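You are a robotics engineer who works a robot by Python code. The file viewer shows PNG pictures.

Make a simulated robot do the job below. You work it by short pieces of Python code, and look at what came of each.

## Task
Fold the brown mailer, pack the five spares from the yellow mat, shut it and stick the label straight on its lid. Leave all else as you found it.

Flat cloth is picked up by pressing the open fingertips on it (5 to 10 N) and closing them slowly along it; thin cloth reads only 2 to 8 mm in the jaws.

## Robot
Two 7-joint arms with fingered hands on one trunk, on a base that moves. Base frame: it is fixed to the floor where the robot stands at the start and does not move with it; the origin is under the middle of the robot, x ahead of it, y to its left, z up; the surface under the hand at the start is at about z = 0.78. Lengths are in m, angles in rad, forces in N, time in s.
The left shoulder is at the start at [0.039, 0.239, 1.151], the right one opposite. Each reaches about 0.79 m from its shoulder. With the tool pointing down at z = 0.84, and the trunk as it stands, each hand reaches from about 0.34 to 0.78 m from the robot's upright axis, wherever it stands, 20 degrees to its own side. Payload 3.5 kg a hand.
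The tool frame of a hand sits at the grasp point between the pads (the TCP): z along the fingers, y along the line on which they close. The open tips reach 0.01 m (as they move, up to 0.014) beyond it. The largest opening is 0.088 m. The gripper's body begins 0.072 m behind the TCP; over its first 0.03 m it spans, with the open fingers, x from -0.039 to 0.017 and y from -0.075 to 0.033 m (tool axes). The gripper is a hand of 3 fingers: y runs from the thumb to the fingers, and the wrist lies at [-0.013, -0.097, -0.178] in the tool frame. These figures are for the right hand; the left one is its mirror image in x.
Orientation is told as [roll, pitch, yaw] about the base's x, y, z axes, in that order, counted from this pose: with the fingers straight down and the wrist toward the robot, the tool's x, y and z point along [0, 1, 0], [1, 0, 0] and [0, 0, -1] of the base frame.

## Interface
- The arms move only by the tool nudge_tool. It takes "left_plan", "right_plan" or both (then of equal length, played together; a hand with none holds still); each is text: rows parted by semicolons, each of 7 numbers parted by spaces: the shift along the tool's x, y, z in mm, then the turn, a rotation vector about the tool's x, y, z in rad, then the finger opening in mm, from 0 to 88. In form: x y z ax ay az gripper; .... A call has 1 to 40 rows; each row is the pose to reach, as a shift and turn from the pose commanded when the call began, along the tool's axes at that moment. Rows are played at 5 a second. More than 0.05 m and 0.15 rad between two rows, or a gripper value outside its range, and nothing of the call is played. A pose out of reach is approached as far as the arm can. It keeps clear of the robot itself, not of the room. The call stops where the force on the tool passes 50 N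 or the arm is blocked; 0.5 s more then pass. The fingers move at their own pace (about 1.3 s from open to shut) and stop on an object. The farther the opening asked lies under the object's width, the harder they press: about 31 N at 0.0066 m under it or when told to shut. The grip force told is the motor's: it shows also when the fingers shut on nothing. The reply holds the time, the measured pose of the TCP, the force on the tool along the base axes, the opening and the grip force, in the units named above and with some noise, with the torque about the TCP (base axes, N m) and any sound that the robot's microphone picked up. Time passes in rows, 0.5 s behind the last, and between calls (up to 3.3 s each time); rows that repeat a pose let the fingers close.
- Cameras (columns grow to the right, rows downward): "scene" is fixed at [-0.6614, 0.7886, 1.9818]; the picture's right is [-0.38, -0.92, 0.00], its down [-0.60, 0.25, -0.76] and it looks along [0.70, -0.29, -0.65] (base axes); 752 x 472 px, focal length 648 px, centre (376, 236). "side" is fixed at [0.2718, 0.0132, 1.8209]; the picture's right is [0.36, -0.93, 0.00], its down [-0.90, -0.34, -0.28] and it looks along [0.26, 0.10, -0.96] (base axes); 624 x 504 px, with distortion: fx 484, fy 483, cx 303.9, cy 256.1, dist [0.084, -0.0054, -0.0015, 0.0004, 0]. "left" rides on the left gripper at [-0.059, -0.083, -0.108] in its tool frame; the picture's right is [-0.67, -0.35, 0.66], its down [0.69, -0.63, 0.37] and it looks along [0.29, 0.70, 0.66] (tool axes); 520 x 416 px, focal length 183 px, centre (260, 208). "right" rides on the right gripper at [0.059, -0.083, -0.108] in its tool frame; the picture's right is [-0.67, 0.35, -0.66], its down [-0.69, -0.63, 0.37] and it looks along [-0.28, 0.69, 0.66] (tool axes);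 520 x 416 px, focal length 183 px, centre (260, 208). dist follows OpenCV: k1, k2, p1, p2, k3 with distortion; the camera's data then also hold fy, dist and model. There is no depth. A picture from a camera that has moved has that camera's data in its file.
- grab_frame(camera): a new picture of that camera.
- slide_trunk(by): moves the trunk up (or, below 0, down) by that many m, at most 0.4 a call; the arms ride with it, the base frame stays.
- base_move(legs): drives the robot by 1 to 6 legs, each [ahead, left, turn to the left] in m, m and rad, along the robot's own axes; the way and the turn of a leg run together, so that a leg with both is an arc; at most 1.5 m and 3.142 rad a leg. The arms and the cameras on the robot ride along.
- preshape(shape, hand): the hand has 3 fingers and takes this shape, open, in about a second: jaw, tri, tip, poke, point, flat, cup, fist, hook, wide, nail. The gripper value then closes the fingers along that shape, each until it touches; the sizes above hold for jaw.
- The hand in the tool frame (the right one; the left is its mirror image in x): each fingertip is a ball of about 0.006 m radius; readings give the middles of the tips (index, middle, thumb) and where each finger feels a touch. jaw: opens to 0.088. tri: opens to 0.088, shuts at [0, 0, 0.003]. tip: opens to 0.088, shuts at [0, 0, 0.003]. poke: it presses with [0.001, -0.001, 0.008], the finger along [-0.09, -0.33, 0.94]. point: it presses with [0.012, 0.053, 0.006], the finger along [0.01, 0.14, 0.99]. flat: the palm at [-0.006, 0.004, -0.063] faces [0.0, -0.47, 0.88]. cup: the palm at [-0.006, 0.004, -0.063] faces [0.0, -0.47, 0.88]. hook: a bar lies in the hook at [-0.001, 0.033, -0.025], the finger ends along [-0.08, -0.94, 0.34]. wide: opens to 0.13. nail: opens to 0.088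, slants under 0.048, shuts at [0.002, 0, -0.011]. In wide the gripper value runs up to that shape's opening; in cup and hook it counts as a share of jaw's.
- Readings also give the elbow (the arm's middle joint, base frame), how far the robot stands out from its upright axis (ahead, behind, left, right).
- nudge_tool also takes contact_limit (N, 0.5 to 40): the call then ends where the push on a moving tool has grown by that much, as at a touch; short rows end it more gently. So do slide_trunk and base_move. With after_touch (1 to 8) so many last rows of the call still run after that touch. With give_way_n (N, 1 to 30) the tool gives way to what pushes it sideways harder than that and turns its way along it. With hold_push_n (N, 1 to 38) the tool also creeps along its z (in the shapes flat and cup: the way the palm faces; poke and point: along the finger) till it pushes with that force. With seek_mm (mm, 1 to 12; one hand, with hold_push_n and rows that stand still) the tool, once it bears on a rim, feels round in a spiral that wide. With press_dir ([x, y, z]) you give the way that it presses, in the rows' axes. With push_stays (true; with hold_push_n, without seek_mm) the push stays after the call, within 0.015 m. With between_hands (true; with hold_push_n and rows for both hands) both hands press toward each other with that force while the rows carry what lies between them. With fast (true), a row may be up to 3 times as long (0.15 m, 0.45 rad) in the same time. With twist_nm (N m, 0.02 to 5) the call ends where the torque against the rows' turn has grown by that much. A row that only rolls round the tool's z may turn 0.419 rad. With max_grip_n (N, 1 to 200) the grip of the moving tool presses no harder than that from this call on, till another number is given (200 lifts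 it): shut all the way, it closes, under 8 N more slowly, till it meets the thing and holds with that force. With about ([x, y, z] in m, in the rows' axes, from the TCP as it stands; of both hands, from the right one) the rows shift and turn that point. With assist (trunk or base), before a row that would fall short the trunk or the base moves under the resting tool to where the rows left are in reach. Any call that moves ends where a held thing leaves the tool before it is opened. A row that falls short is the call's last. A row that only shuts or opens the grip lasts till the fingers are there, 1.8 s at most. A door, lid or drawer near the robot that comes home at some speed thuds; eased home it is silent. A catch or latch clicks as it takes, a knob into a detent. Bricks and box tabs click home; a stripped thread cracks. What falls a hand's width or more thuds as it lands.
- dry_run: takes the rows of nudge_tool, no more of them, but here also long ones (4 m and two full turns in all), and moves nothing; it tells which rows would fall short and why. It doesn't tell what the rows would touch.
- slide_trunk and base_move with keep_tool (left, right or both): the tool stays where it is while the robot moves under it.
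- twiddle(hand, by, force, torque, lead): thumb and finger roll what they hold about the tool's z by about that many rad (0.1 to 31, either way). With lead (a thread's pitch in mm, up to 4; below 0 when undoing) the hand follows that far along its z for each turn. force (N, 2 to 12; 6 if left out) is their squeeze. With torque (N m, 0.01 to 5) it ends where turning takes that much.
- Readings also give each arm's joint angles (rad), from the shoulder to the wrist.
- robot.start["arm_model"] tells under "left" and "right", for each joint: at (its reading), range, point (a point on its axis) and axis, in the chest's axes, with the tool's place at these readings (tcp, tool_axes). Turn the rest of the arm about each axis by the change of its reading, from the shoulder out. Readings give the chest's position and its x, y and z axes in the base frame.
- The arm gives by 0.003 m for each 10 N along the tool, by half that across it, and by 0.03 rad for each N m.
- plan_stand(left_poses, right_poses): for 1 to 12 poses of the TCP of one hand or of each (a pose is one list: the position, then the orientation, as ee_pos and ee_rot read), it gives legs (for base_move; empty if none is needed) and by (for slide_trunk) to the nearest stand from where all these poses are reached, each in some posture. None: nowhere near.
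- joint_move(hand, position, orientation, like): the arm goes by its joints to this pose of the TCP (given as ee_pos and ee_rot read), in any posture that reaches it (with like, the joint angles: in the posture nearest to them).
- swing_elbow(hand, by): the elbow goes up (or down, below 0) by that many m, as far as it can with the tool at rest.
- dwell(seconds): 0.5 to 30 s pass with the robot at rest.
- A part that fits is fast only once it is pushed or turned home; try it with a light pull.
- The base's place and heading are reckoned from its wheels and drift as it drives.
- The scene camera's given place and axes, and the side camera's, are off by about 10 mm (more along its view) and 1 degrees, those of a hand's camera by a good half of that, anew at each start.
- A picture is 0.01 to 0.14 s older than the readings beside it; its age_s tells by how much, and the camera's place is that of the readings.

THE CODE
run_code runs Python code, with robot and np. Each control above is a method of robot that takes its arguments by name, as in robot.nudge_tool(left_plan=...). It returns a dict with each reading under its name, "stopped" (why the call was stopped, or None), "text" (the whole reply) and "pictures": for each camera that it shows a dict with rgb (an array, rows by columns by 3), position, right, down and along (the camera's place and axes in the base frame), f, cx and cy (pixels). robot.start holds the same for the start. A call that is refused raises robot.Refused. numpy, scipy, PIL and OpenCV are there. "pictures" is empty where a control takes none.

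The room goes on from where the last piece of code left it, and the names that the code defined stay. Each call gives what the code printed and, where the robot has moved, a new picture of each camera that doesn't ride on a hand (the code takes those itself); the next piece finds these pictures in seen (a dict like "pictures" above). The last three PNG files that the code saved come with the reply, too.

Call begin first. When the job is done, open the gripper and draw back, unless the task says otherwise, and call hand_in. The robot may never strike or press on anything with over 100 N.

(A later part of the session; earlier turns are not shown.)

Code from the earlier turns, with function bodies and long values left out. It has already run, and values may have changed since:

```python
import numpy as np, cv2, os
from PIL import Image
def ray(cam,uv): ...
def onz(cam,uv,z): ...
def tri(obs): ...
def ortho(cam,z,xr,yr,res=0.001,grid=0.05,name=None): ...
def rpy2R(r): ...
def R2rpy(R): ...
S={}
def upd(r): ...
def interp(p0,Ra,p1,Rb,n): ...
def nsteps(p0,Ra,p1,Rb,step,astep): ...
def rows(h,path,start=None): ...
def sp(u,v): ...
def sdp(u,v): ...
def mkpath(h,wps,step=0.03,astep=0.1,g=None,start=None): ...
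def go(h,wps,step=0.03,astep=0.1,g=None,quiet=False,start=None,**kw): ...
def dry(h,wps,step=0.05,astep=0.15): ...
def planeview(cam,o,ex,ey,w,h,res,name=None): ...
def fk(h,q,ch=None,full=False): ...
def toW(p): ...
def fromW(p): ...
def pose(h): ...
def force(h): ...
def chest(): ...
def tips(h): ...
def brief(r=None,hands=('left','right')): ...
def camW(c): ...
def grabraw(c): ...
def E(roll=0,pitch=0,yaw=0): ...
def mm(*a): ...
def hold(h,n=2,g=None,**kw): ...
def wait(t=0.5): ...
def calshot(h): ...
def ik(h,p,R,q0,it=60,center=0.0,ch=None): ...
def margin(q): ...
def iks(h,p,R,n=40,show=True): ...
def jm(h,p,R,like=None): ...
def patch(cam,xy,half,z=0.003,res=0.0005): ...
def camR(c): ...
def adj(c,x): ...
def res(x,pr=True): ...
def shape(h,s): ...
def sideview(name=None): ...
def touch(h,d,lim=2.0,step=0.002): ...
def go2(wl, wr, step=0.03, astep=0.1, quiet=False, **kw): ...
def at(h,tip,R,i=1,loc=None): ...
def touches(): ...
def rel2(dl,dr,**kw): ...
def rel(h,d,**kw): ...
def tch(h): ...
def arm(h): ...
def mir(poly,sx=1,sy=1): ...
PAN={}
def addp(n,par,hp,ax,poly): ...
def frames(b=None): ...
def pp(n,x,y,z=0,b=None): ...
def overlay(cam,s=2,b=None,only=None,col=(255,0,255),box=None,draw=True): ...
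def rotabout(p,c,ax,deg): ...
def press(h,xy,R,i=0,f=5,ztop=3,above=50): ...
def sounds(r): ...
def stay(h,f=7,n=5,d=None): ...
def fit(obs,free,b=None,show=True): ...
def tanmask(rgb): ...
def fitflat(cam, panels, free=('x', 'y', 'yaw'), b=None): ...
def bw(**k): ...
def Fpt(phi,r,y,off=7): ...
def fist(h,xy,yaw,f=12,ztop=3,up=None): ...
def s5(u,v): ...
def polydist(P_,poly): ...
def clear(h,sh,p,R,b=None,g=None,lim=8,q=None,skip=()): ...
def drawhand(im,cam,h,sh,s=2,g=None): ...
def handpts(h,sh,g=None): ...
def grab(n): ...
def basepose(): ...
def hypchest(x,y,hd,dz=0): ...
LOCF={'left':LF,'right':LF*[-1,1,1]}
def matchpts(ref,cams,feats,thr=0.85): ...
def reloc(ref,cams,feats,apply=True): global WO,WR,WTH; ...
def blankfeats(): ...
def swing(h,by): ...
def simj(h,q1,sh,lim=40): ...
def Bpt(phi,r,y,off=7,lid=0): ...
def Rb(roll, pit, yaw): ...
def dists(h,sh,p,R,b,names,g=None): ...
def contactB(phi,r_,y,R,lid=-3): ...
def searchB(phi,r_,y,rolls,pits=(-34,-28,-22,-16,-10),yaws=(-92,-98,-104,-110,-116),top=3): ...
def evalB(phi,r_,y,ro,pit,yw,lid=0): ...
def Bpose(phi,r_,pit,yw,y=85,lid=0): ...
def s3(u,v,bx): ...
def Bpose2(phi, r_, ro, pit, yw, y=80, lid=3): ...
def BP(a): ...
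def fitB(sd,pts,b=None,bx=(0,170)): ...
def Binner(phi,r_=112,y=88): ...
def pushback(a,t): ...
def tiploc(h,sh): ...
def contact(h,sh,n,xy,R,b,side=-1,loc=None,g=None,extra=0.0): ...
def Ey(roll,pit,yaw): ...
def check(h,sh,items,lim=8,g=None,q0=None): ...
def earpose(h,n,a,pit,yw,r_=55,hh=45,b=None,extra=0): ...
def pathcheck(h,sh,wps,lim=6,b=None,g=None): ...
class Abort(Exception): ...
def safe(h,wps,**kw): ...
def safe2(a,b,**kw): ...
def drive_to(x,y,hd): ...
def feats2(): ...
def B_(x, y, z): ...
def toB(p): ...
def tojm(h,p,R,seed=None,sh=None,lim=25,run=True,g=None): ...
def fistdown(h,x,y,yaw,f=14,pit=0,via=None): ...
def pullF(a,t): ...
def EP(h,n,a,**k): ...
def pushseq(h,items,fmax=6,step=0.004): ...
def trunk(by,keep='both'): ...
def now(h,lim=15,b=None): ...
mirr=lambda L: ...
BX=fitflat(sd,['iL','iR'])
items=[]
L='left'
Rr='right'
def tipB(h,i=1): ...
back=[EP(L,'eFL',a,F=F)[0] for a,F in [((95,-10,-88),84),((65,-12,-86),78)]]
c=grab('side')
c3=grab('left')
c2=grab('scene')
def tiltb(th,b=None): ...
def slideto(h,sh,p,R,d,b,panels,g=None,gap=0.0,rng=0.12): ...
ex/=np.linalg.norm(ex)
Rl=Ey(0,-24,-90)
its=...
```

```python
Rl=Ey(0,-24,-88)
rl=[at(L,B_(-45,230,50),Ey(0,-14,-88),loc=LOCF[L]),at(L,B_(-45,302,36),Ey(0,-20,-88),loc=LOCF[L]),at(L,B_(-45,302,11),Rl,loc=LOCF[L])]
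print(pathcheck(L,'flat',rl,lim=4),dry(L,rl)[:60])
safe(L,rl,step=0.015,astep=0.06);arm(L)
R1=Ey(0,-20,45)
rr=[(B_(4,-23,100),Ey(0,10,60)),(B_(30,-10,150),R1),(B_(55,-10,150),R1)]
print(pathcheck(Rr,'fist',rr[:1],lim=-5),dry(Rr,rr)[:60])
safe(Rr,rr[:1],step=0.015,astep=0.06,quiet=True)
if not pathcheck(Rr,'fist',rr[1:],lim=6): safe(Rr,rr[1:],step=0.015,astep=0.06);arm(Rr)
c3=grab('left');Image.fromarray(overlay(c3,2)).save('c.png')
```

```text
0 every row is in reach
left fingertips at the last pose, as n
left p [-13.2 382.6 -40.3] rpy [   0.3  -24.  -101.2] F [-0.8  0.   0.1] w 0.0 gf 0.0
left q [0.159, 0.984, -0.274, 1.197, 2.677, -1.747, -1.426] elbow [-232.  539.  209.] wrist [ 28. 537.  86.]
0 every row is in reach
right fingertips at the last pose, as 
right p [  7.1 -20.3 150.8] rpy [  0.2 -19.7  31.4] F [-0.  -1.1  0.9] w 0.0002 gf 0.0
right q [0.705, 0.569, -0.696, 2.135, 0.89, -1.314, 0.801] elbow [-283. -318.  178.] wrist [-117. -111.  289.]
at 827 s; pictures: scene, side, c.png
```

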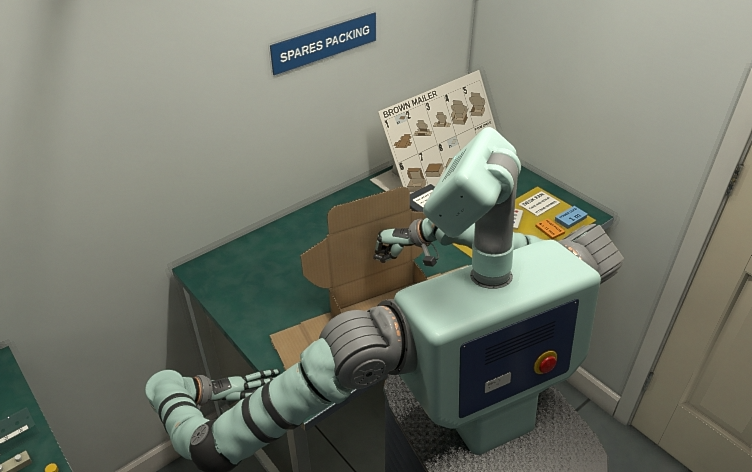

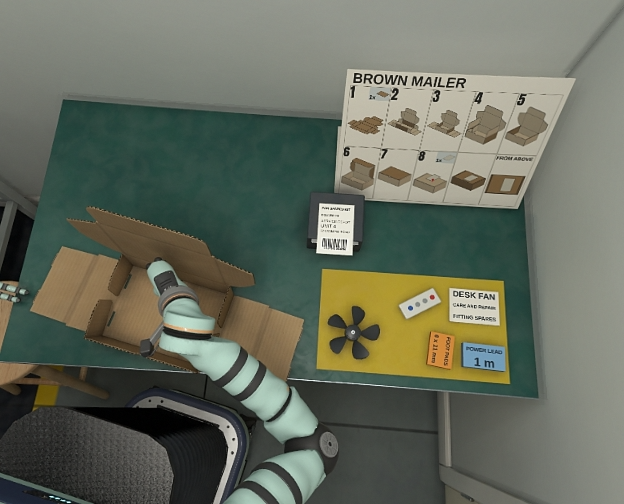

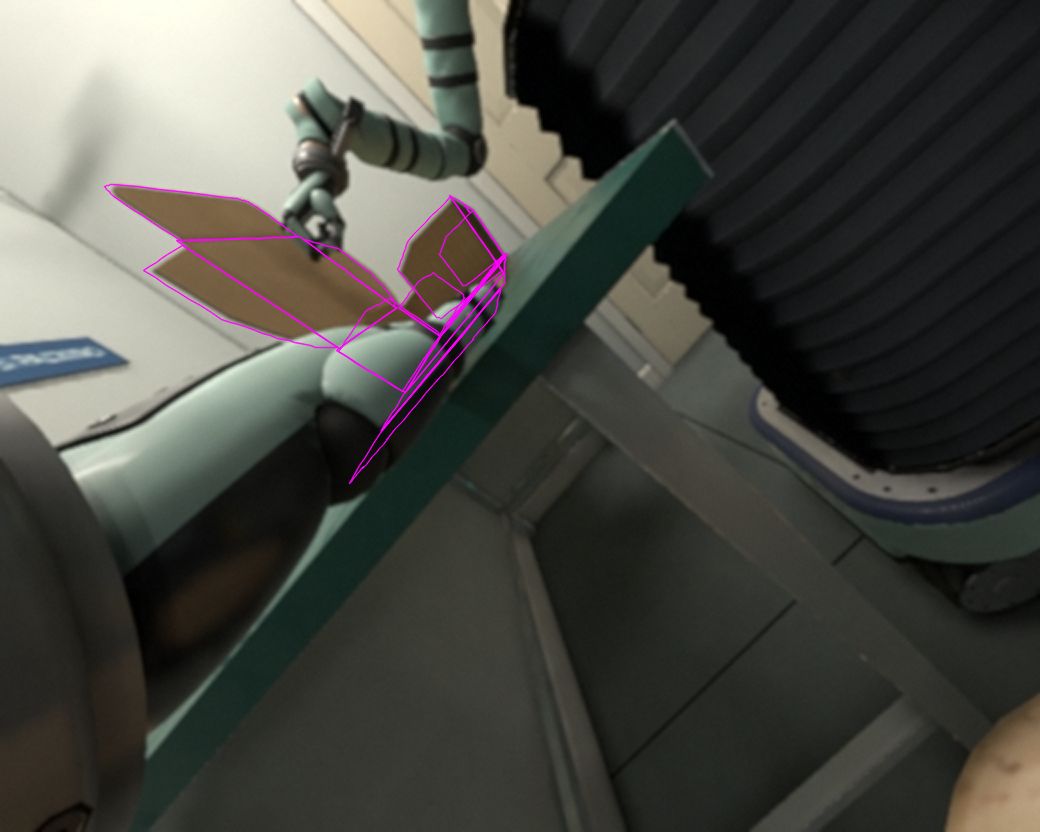

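```python
bt=tiltb(13)
w=slideto(Rr,'fist',B_(10,-10,146),R1,ex,bt,['lid'],rng=0.2);print(toB(w[0]))
safe(Rr,[w],step=0.004)
c=grab('side');Image.fromarray(overlay(c,4,b=bt,box=(0,170,320,410))).save('a.png')
c2=grab('scene');Image.fromarray(overlay(c2,4,b=bt,box=(200,160,460,400))).save('b.png')
c3=grab('left');Image.fromarray(overlay(c3,2,b=bt)).save('c.png')
```

```text
[109. -10. 146.]
right p [ 56.8 -32.7 144.5] rpy [ -0.3 -20.1  31.6] F [-0.2  0.1  0. ] w 0.0002 gf 0.1
at 830 s; pictures: scene, side, a.png, b.png, c.png
```

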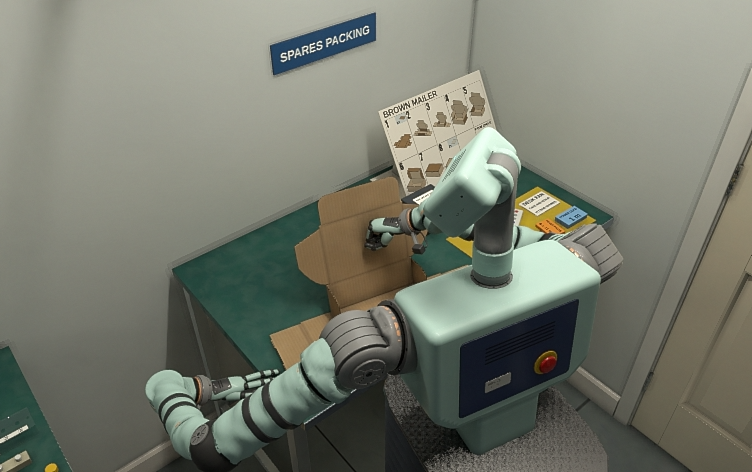

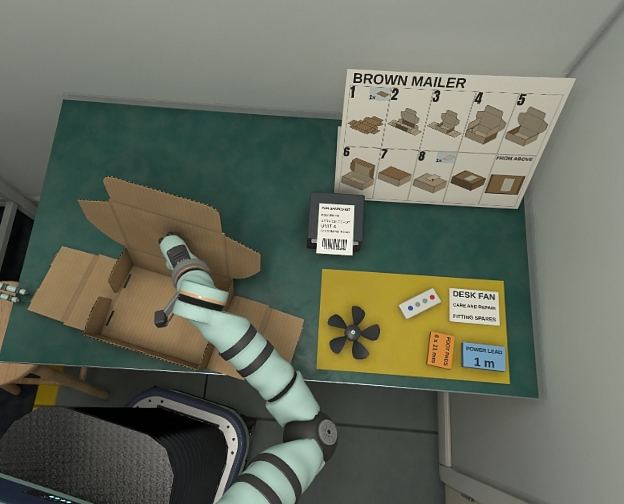

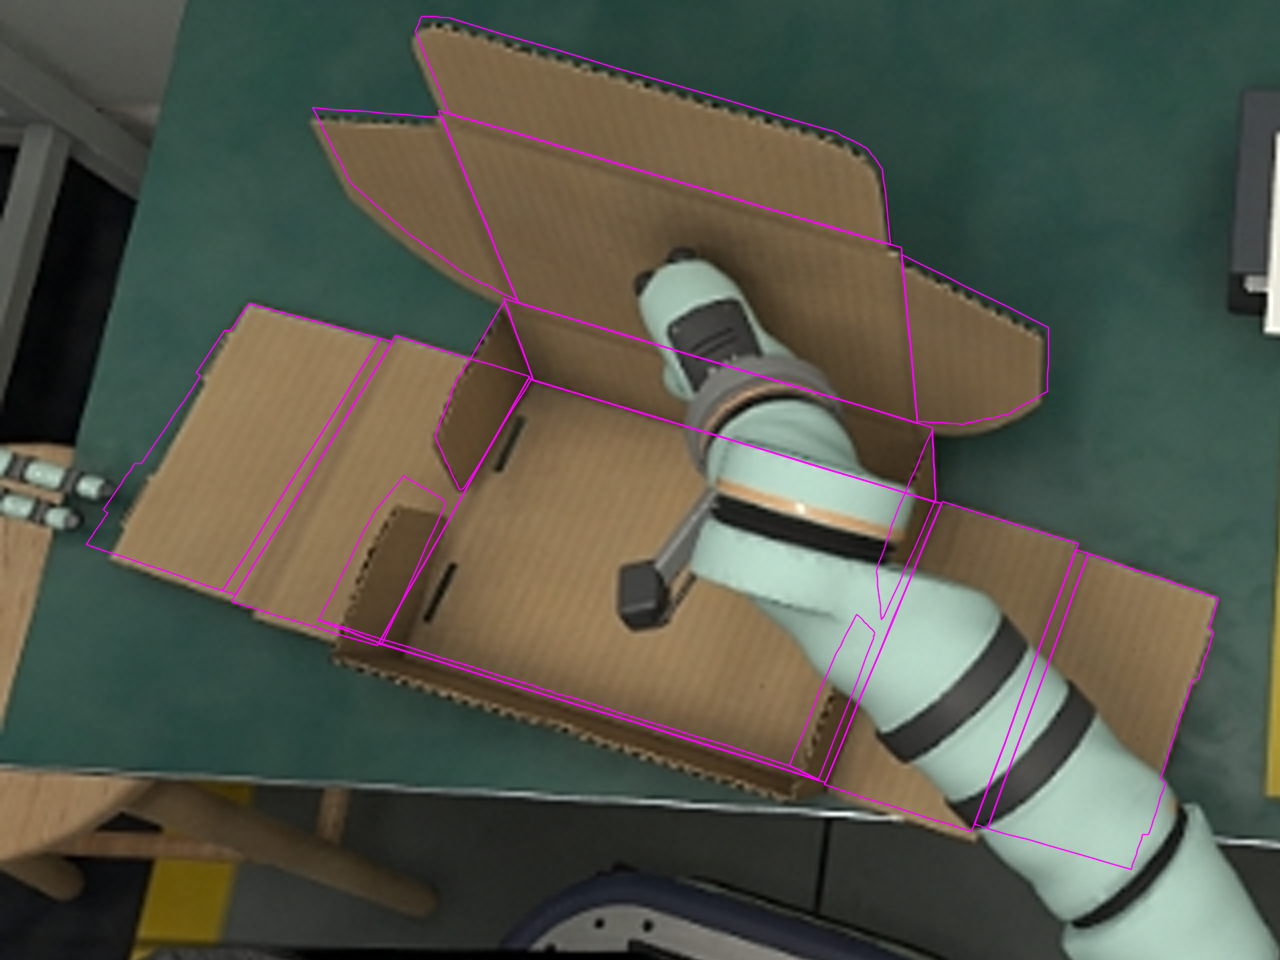

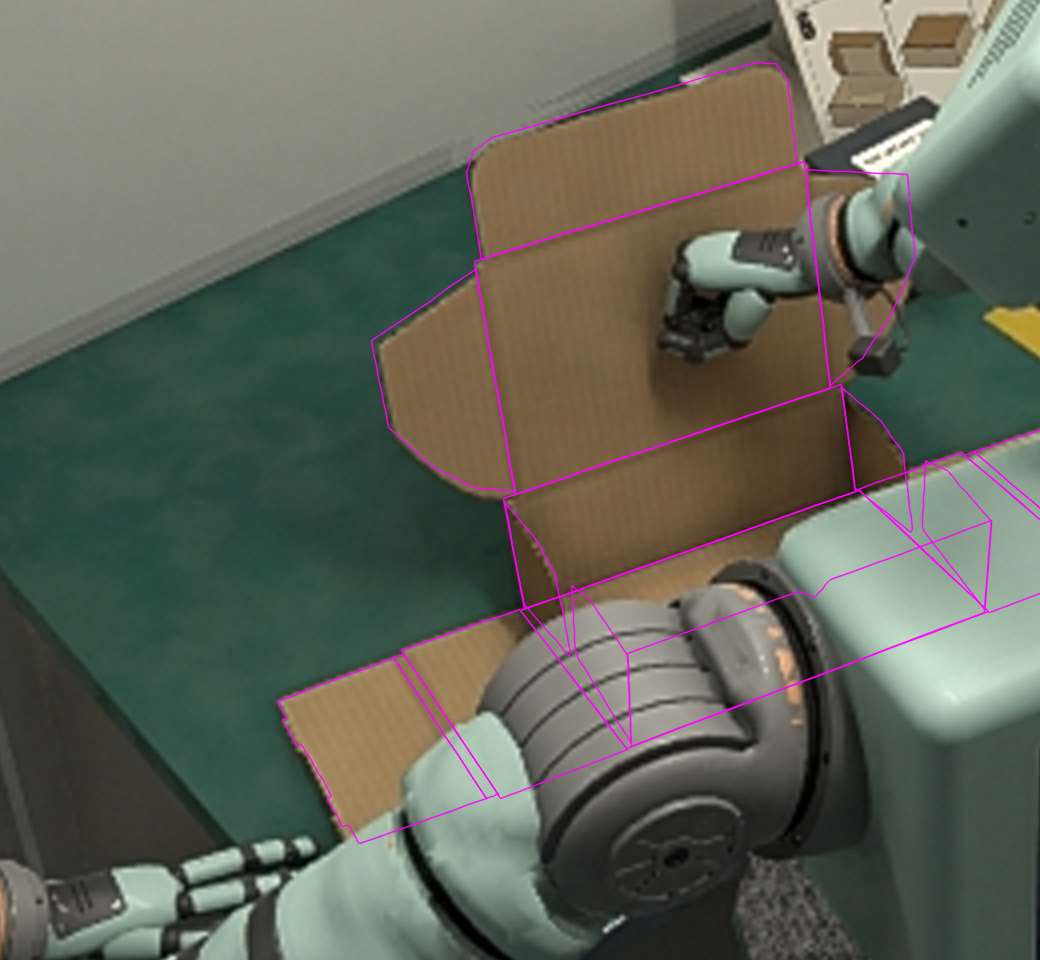

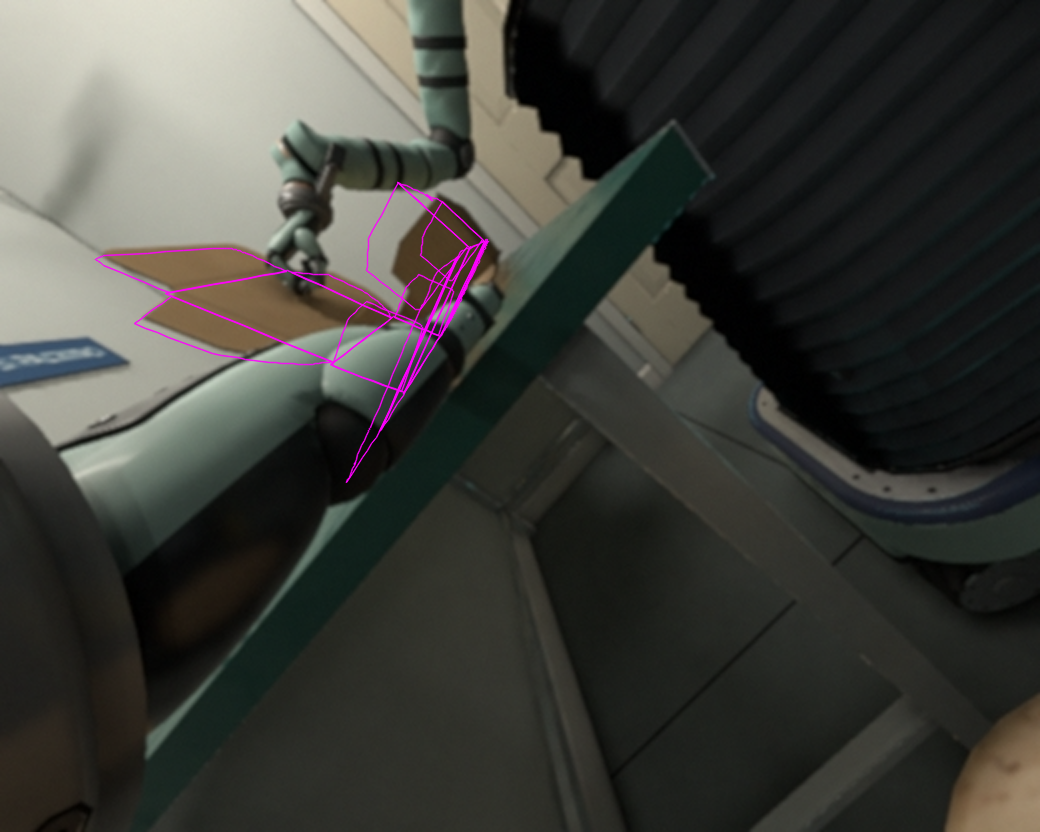

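```python
safe(Rr,[(B_(131,-10,142),R1)],step=0.004)
bt=tiltb(11.5,bw(B=77))
c=grab('side');Image.fromarray(overlay(c,4,b=bt,box=(0,150,320,410))).save('a.png')
c3=grab('left');Image.fromarray(overlay(c3,3,b=bt,box=(30,40,330,280))).save('c.png')
```

```text
right p [ 78.1 -38.3 142.5] rpy [ -0.3 -20.1  31.6] F [0.  0.1 0. ] w 0.0002 gf 0.2
at 832 s; pictures: scene, side, a.png, c.png
```

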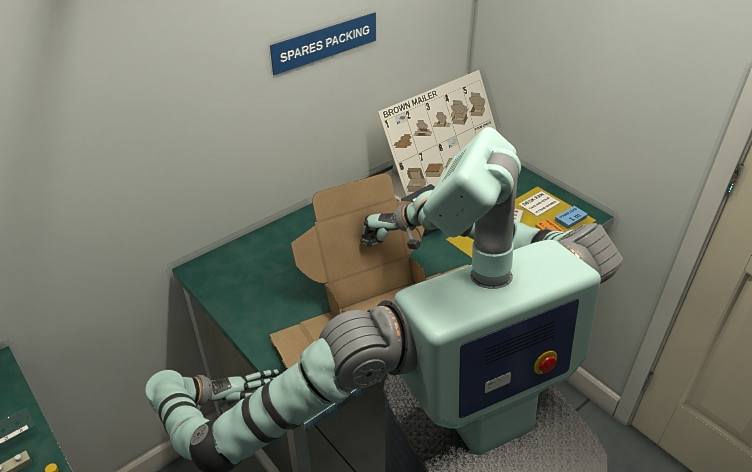

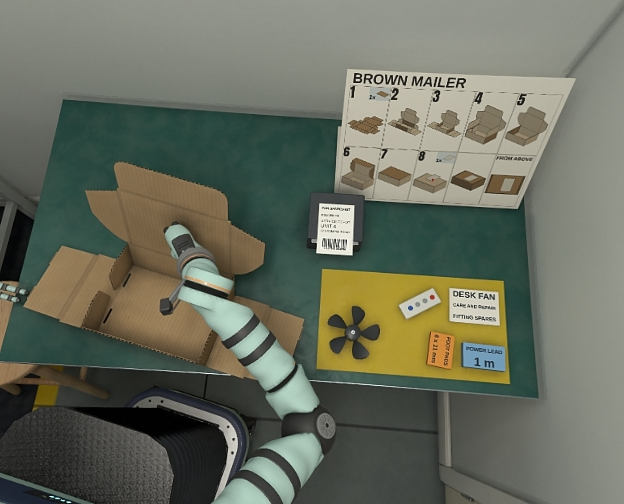

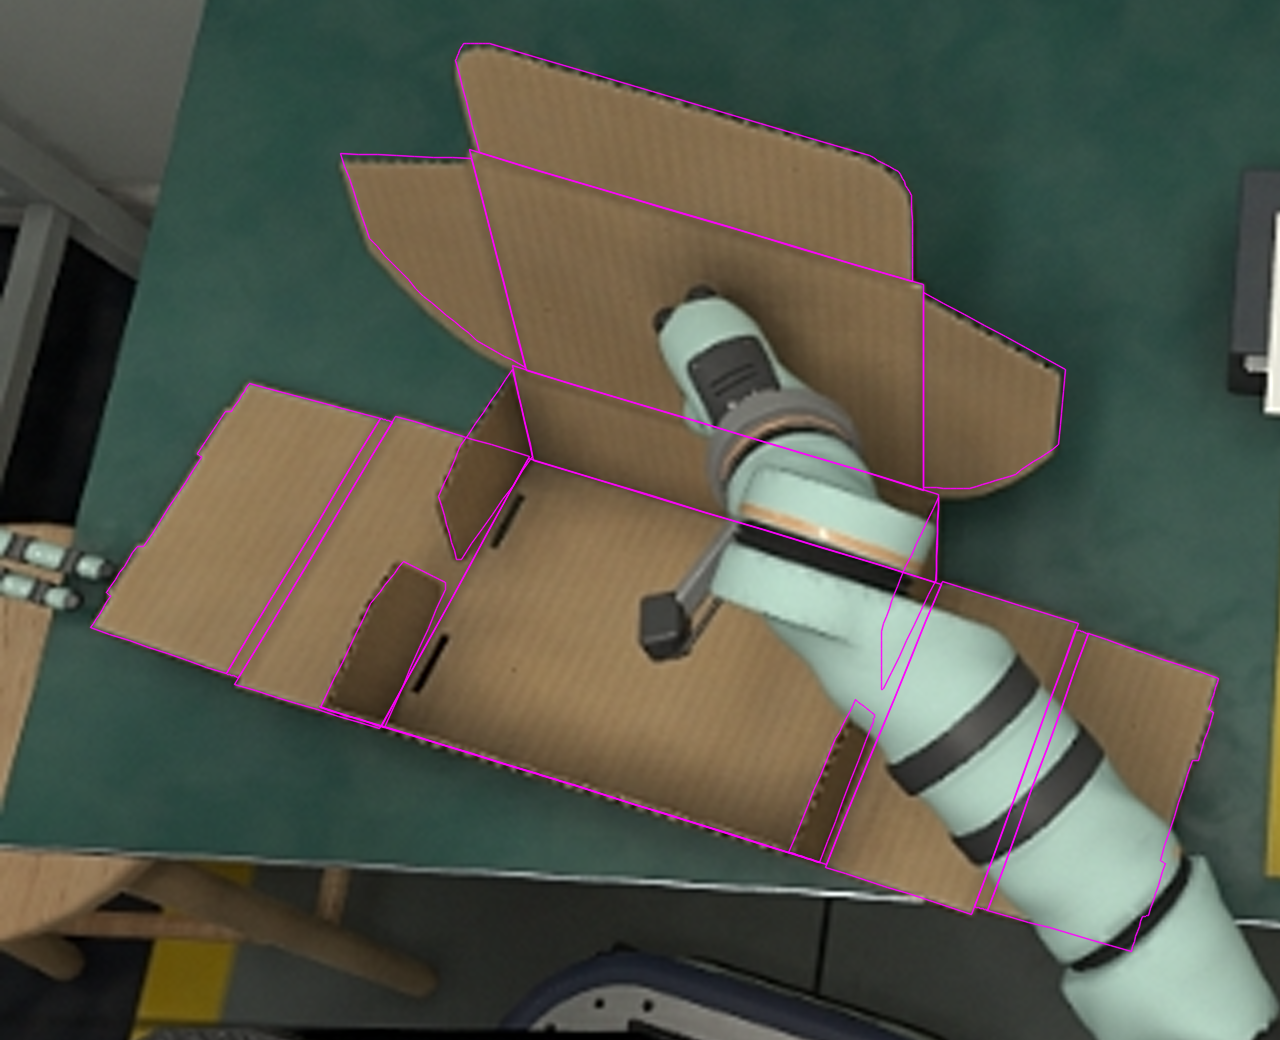

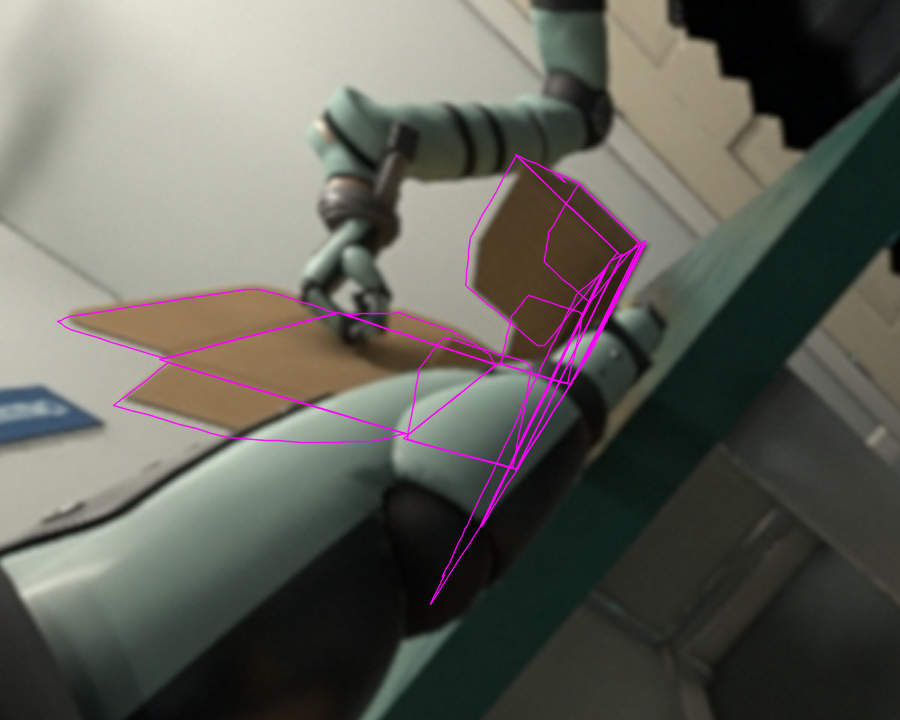

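```python
pushseq(L,[(y,at(L,B_(x,y,z),Rl,loc=LOCF[L])) for x,y,z in [(-48,285,10),(-48,268,10),(-46,255,10),(-42,243,11)]],fmax=3)
c=grab('side');Image.fromarray(overlay(c,4,b=bt,box=(0,150,320,410))).save('a.png')
c2=grab('scene');Image.fromarray(overlay(c2,4,b=bt,box=(200,160,460,420),draw=False)).save('b.png')
c3=grab('left');Image.fromarray(overlay(c3,2,b=bt)).save('c.png')
```

```text
285 [ 0.5 -0.3  1.1] [ 0.2 -0.5 -0.3] None
268 [ 0.5 -0.   0.9] [-0.2  0.5 -0.7] None
255 [ 0.2 -0.2 -0.1] [-0.3  0.2  0.2] None
243 [-0.1  0.1 -0.6] [-0.6  0.2  0.3] None
at 837 s; pictures: scene, side, a.png, b.png, c.png
```

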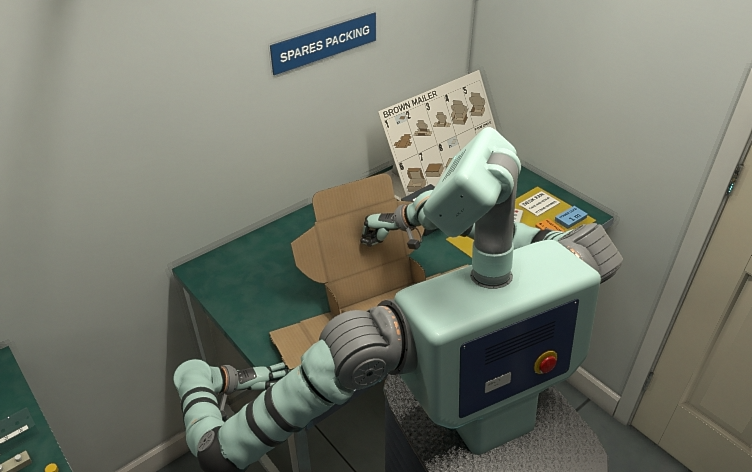

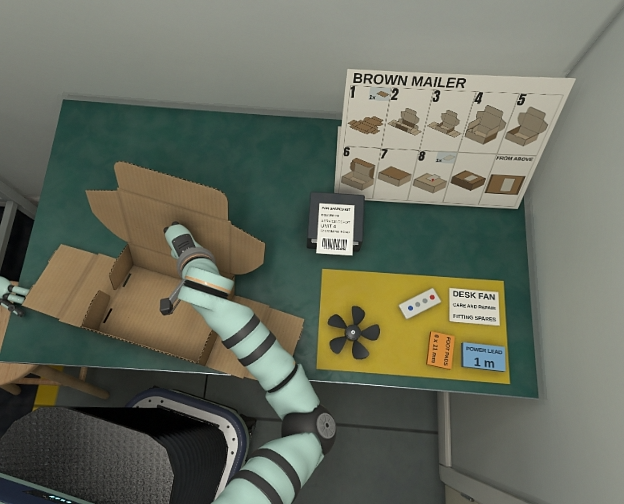

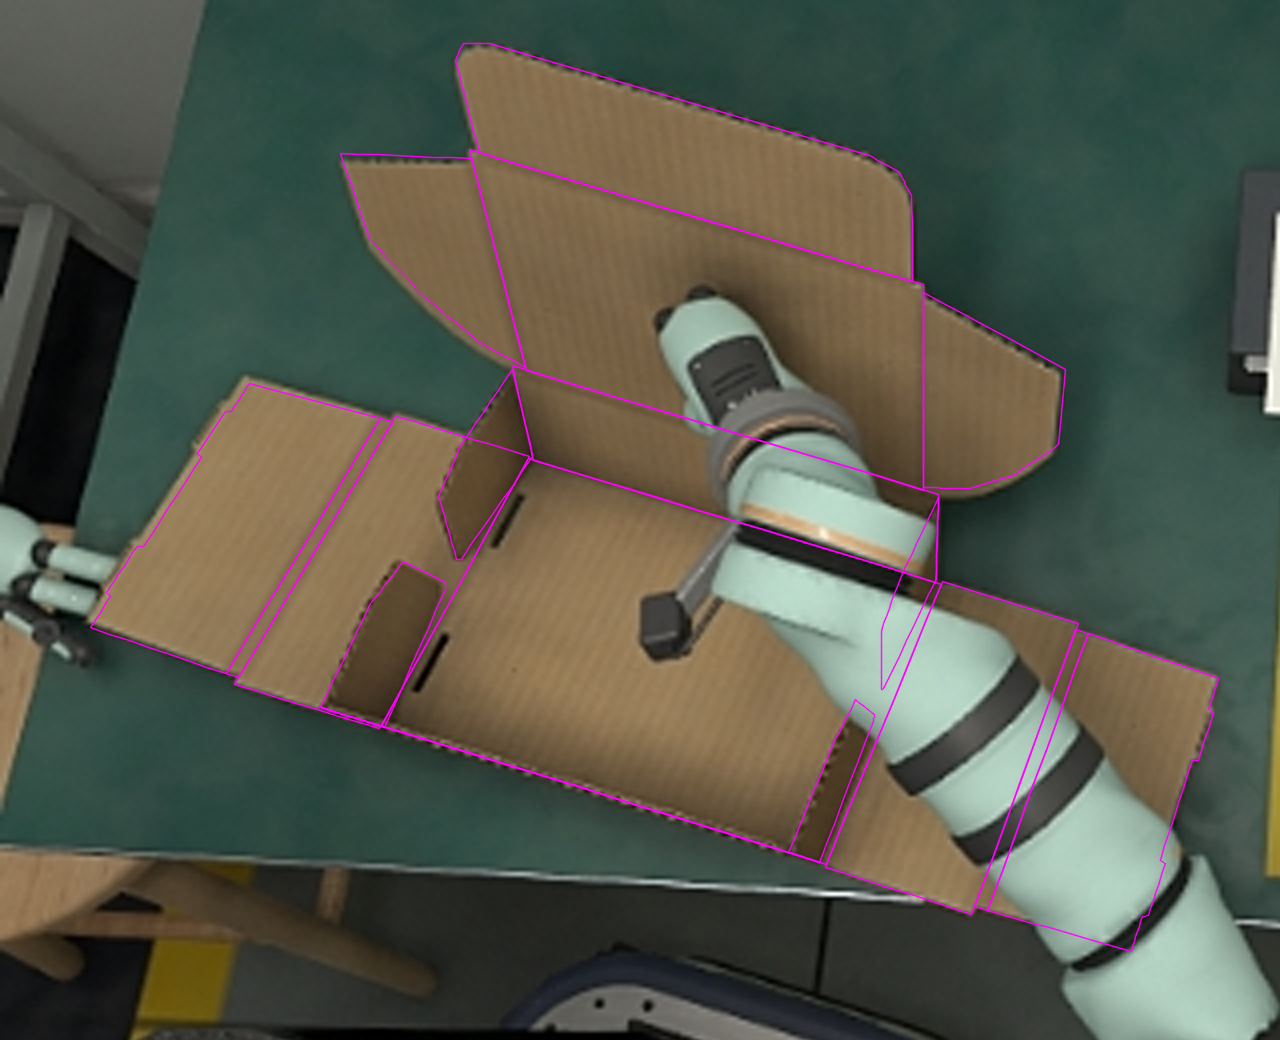

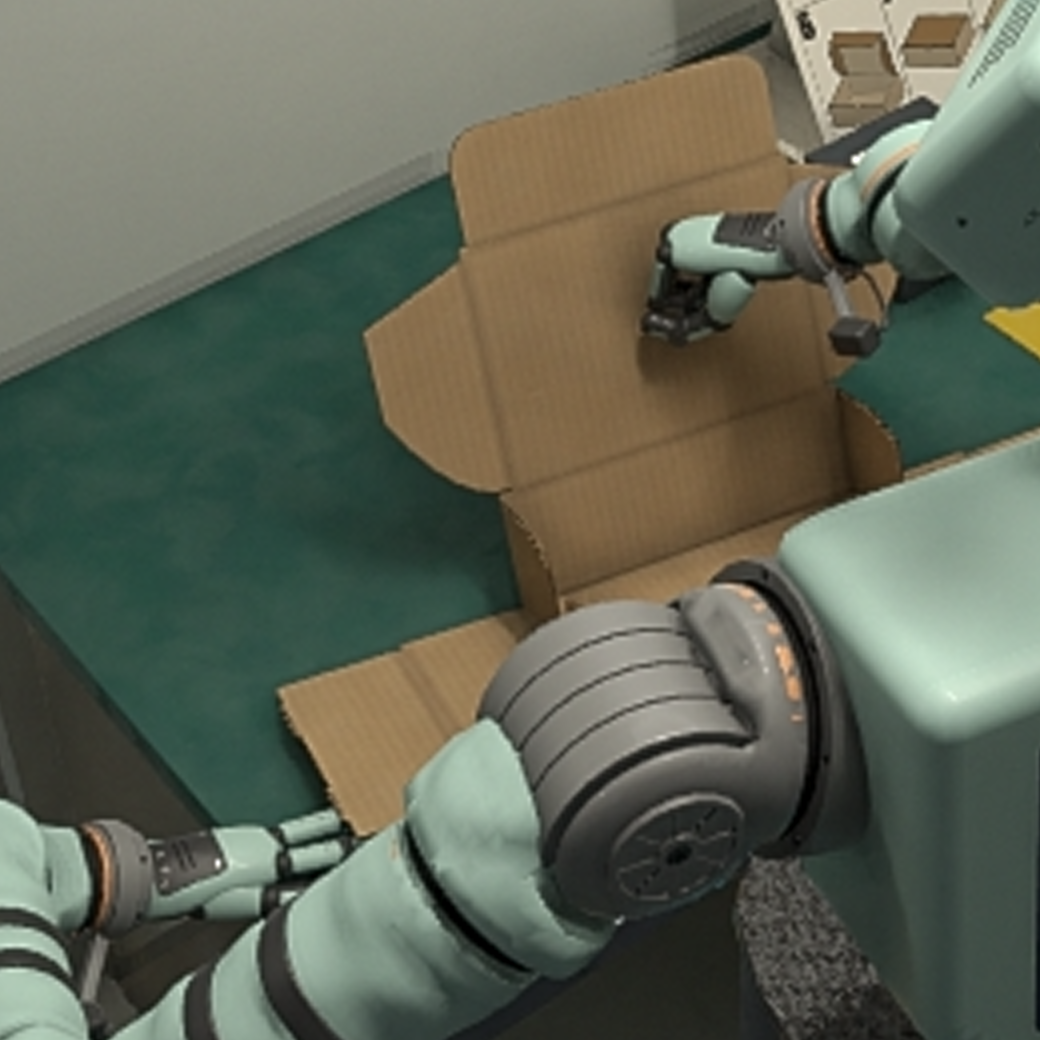

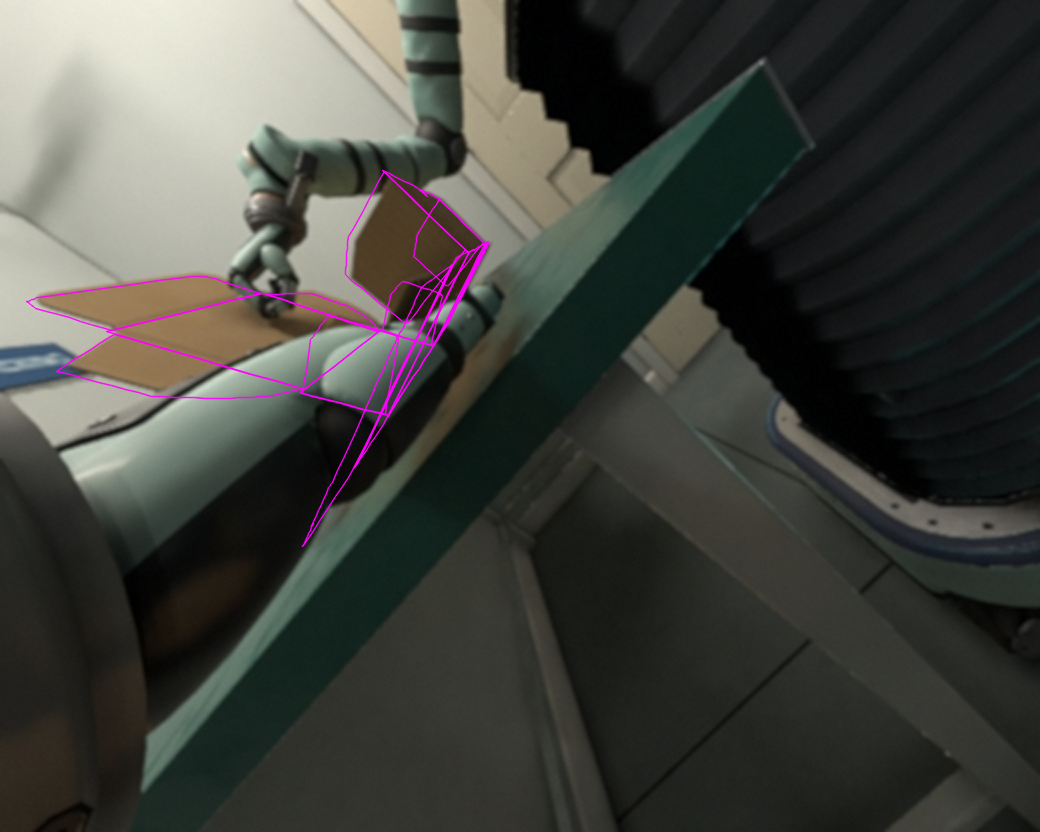

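```python
for y in (-25,-40,-55): print(y,clear(Rr,'fist',B_(5,y,-6),Ey(0,10,60),lim=20))
safe(Rr,[(B_(40,-10,148),R1)],step=0.006,quiet=True)
safe(Rr,[(B_(5,-35,120),Ey(0,10,60))],step=0.015,astep=0.06,quiet=True)
wait(0.5)
bb=bw(oL=12,B=82)
c=grab('side');Image.fromarray(overlay(c,4,b=bb,box=(0,150,320,410))).save('a.png')
c3=grab('right');Image.fromarray(overlay(c3,2,b=bb)).save('c.png');arm(Rr)
```

```text
-25 thumb2~base:-3 thumb2~table:0 middle0~base:2 middle1~base:2 index0~base:5 index1~base:5 middle0~table:5 middle1~table:5 thumb1~base:5 index0~table:8 index1~table:8 thumb1~table:8 middle2~base:11 index2~base:13 middle2~table:14 index2~table:16
-40 thumb2~base:-3 thumb2~table:0 middle0~base:2 middle1~base:2 index0~base:5 index1~base:5 middle0~table:5 middle1~table:5 thumb1~base:5 index0~table:8 index1~table:8 thumb1~table:8 middle2~base:11 index2~base:13 middle2~table:14 index2~table:16
-55 thumb2~base:-3 thumb2~table:0 middle0~base:2 middle1~base:2 index0~base:5 index1~base:5 middle0~table:5 middle1~table:5 thumb1~base:5 index0~table:8 index1~table:8 thumb1~table:8 middle2~base:11 index2~base:13 middle2~table:14 index2~table:16
right q [0.974, 0.635, -0.874, 2.035, 1.51, -1.716, 0.819] elbow [-229. -327.  240.] wrist [-86. -89. 315.]
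at 843 s; pictures: scene, side, a.png, c.png
```

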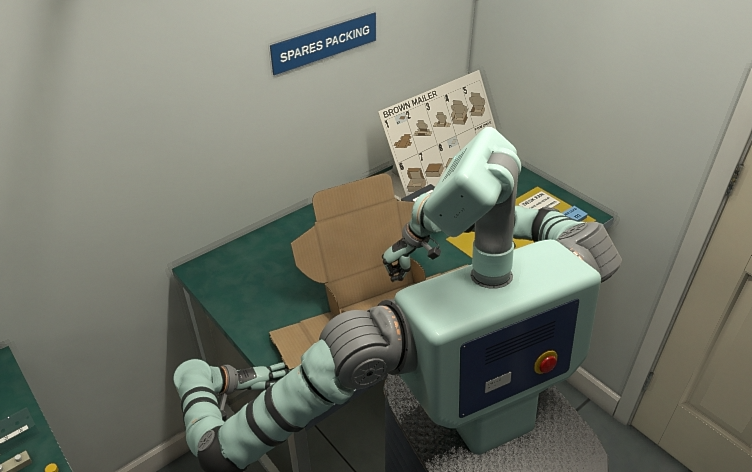

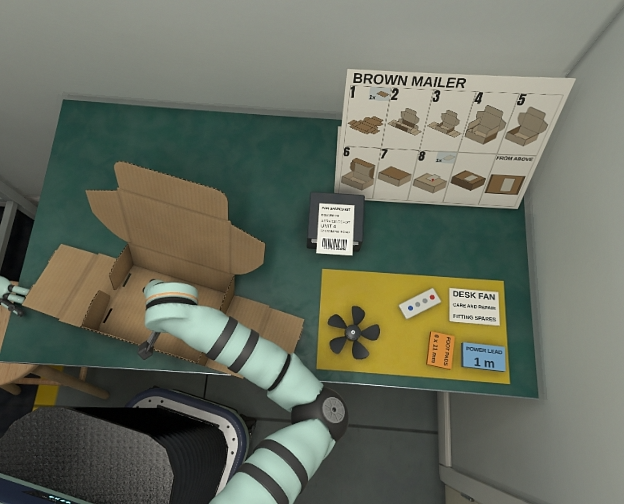

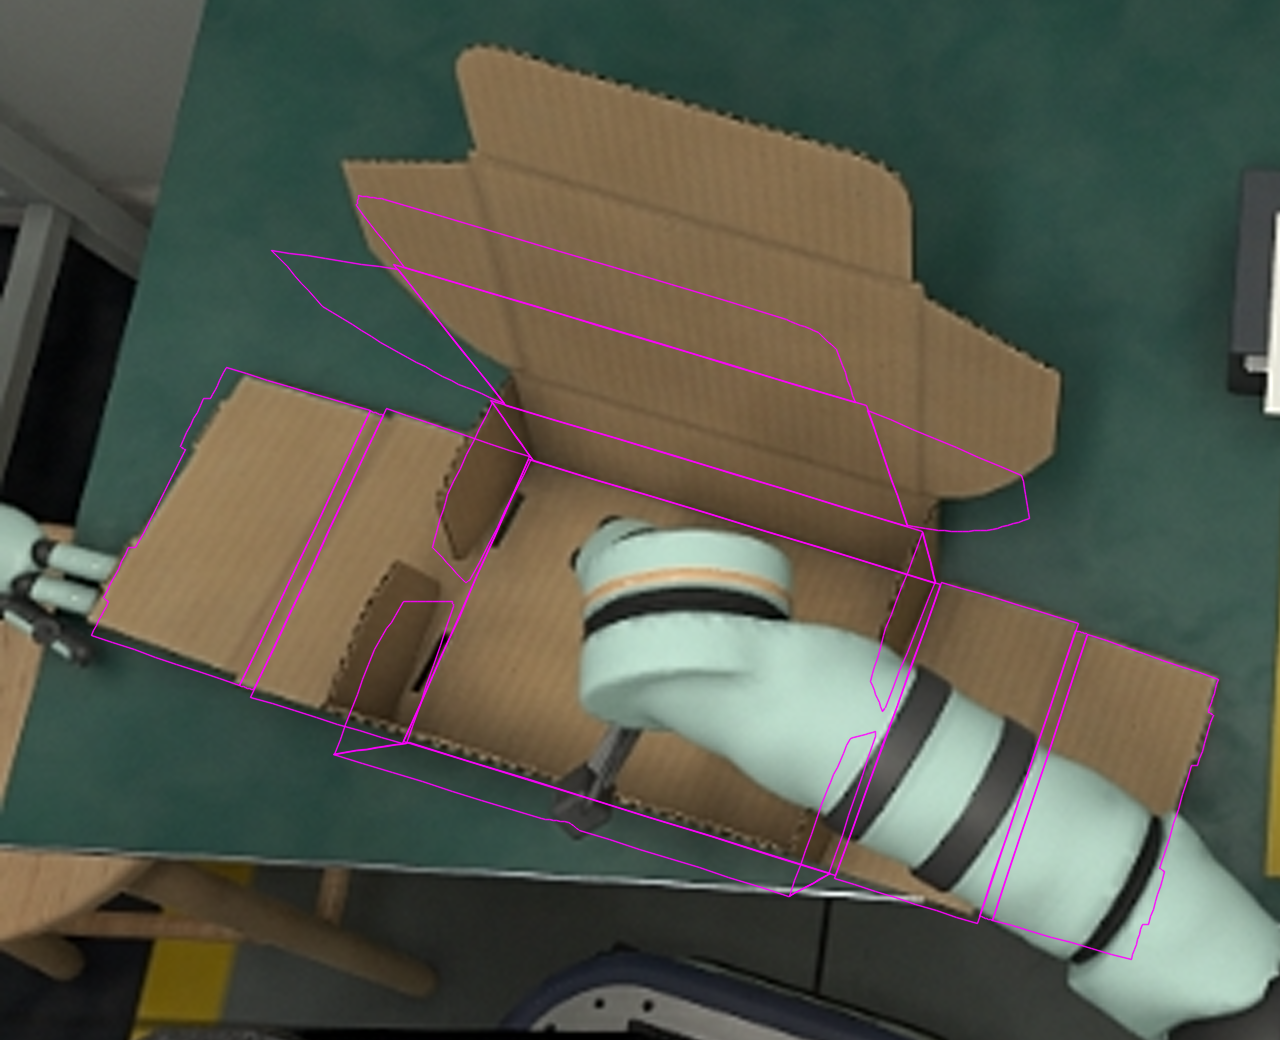

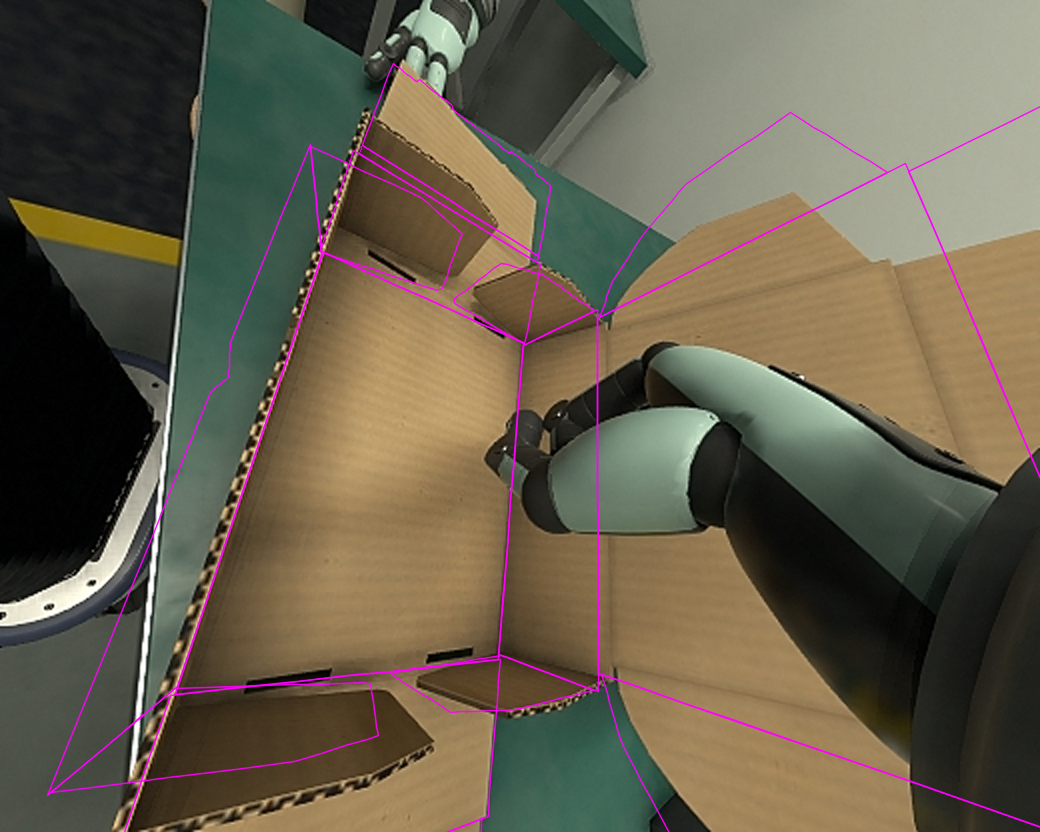

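```python
Rf=Ey(0,10,60)
for z in (60,30,12): print(z,clear(Rr,'fist',B_(5,-35,z),Rf,b=bt,lim=12))
safe(Rr,[(B_(5,-35,30),Rf)],step=0.012,quiet=True)
safe(Rr,[(B_(5,-35,4),Rf)],step=0.003)
touch(Rr,mm(0,0,-16),3,0.001);stay(Rr,15,n=8,d=(0,0,-1));brief()
bb=bw(oL=12,B=80)
c=grab('side');Image.fromarray(overlay(c,4,b=bb,box=(0,150,320,410))).save('a.png')
c3=grab('right');Image.fromarray(overlay(c3,2,b=bb)).save('c.png');arm(Rr)
```

```text
60 
30 
12 thumb2~base:-2 thumb1~base:4 index0~base:8 index1~base:8 middle0~base:8 middle1~base:8 cam~F:12
right p [-49.5 -32.6   3.8] rpy [ 0.2  9.9 46.8] F [ 0.2 -0.2 -0.6] w 0.0002 gf 0.1
left p [-23.6 323.2 -40. ] rpy [  -0.1  -24.  -101.3] F [-0.3  0.8  0. ] w 0.0 gf 0.0
right p [-49.8 -32.4  -4.9] rpy [ 0.4  9.  46.8] F [-4.2 -3.4 16.4] w 0.0002 gf 0.0
right q [0.735, 0.541, -0.944, 1.822, 1.169, -1.417, 0.513] elbow [-280. -307.  174.] wrist [-89. -93. 187.]
at 852 s; pictures: scene, side, a.png, c.png
```

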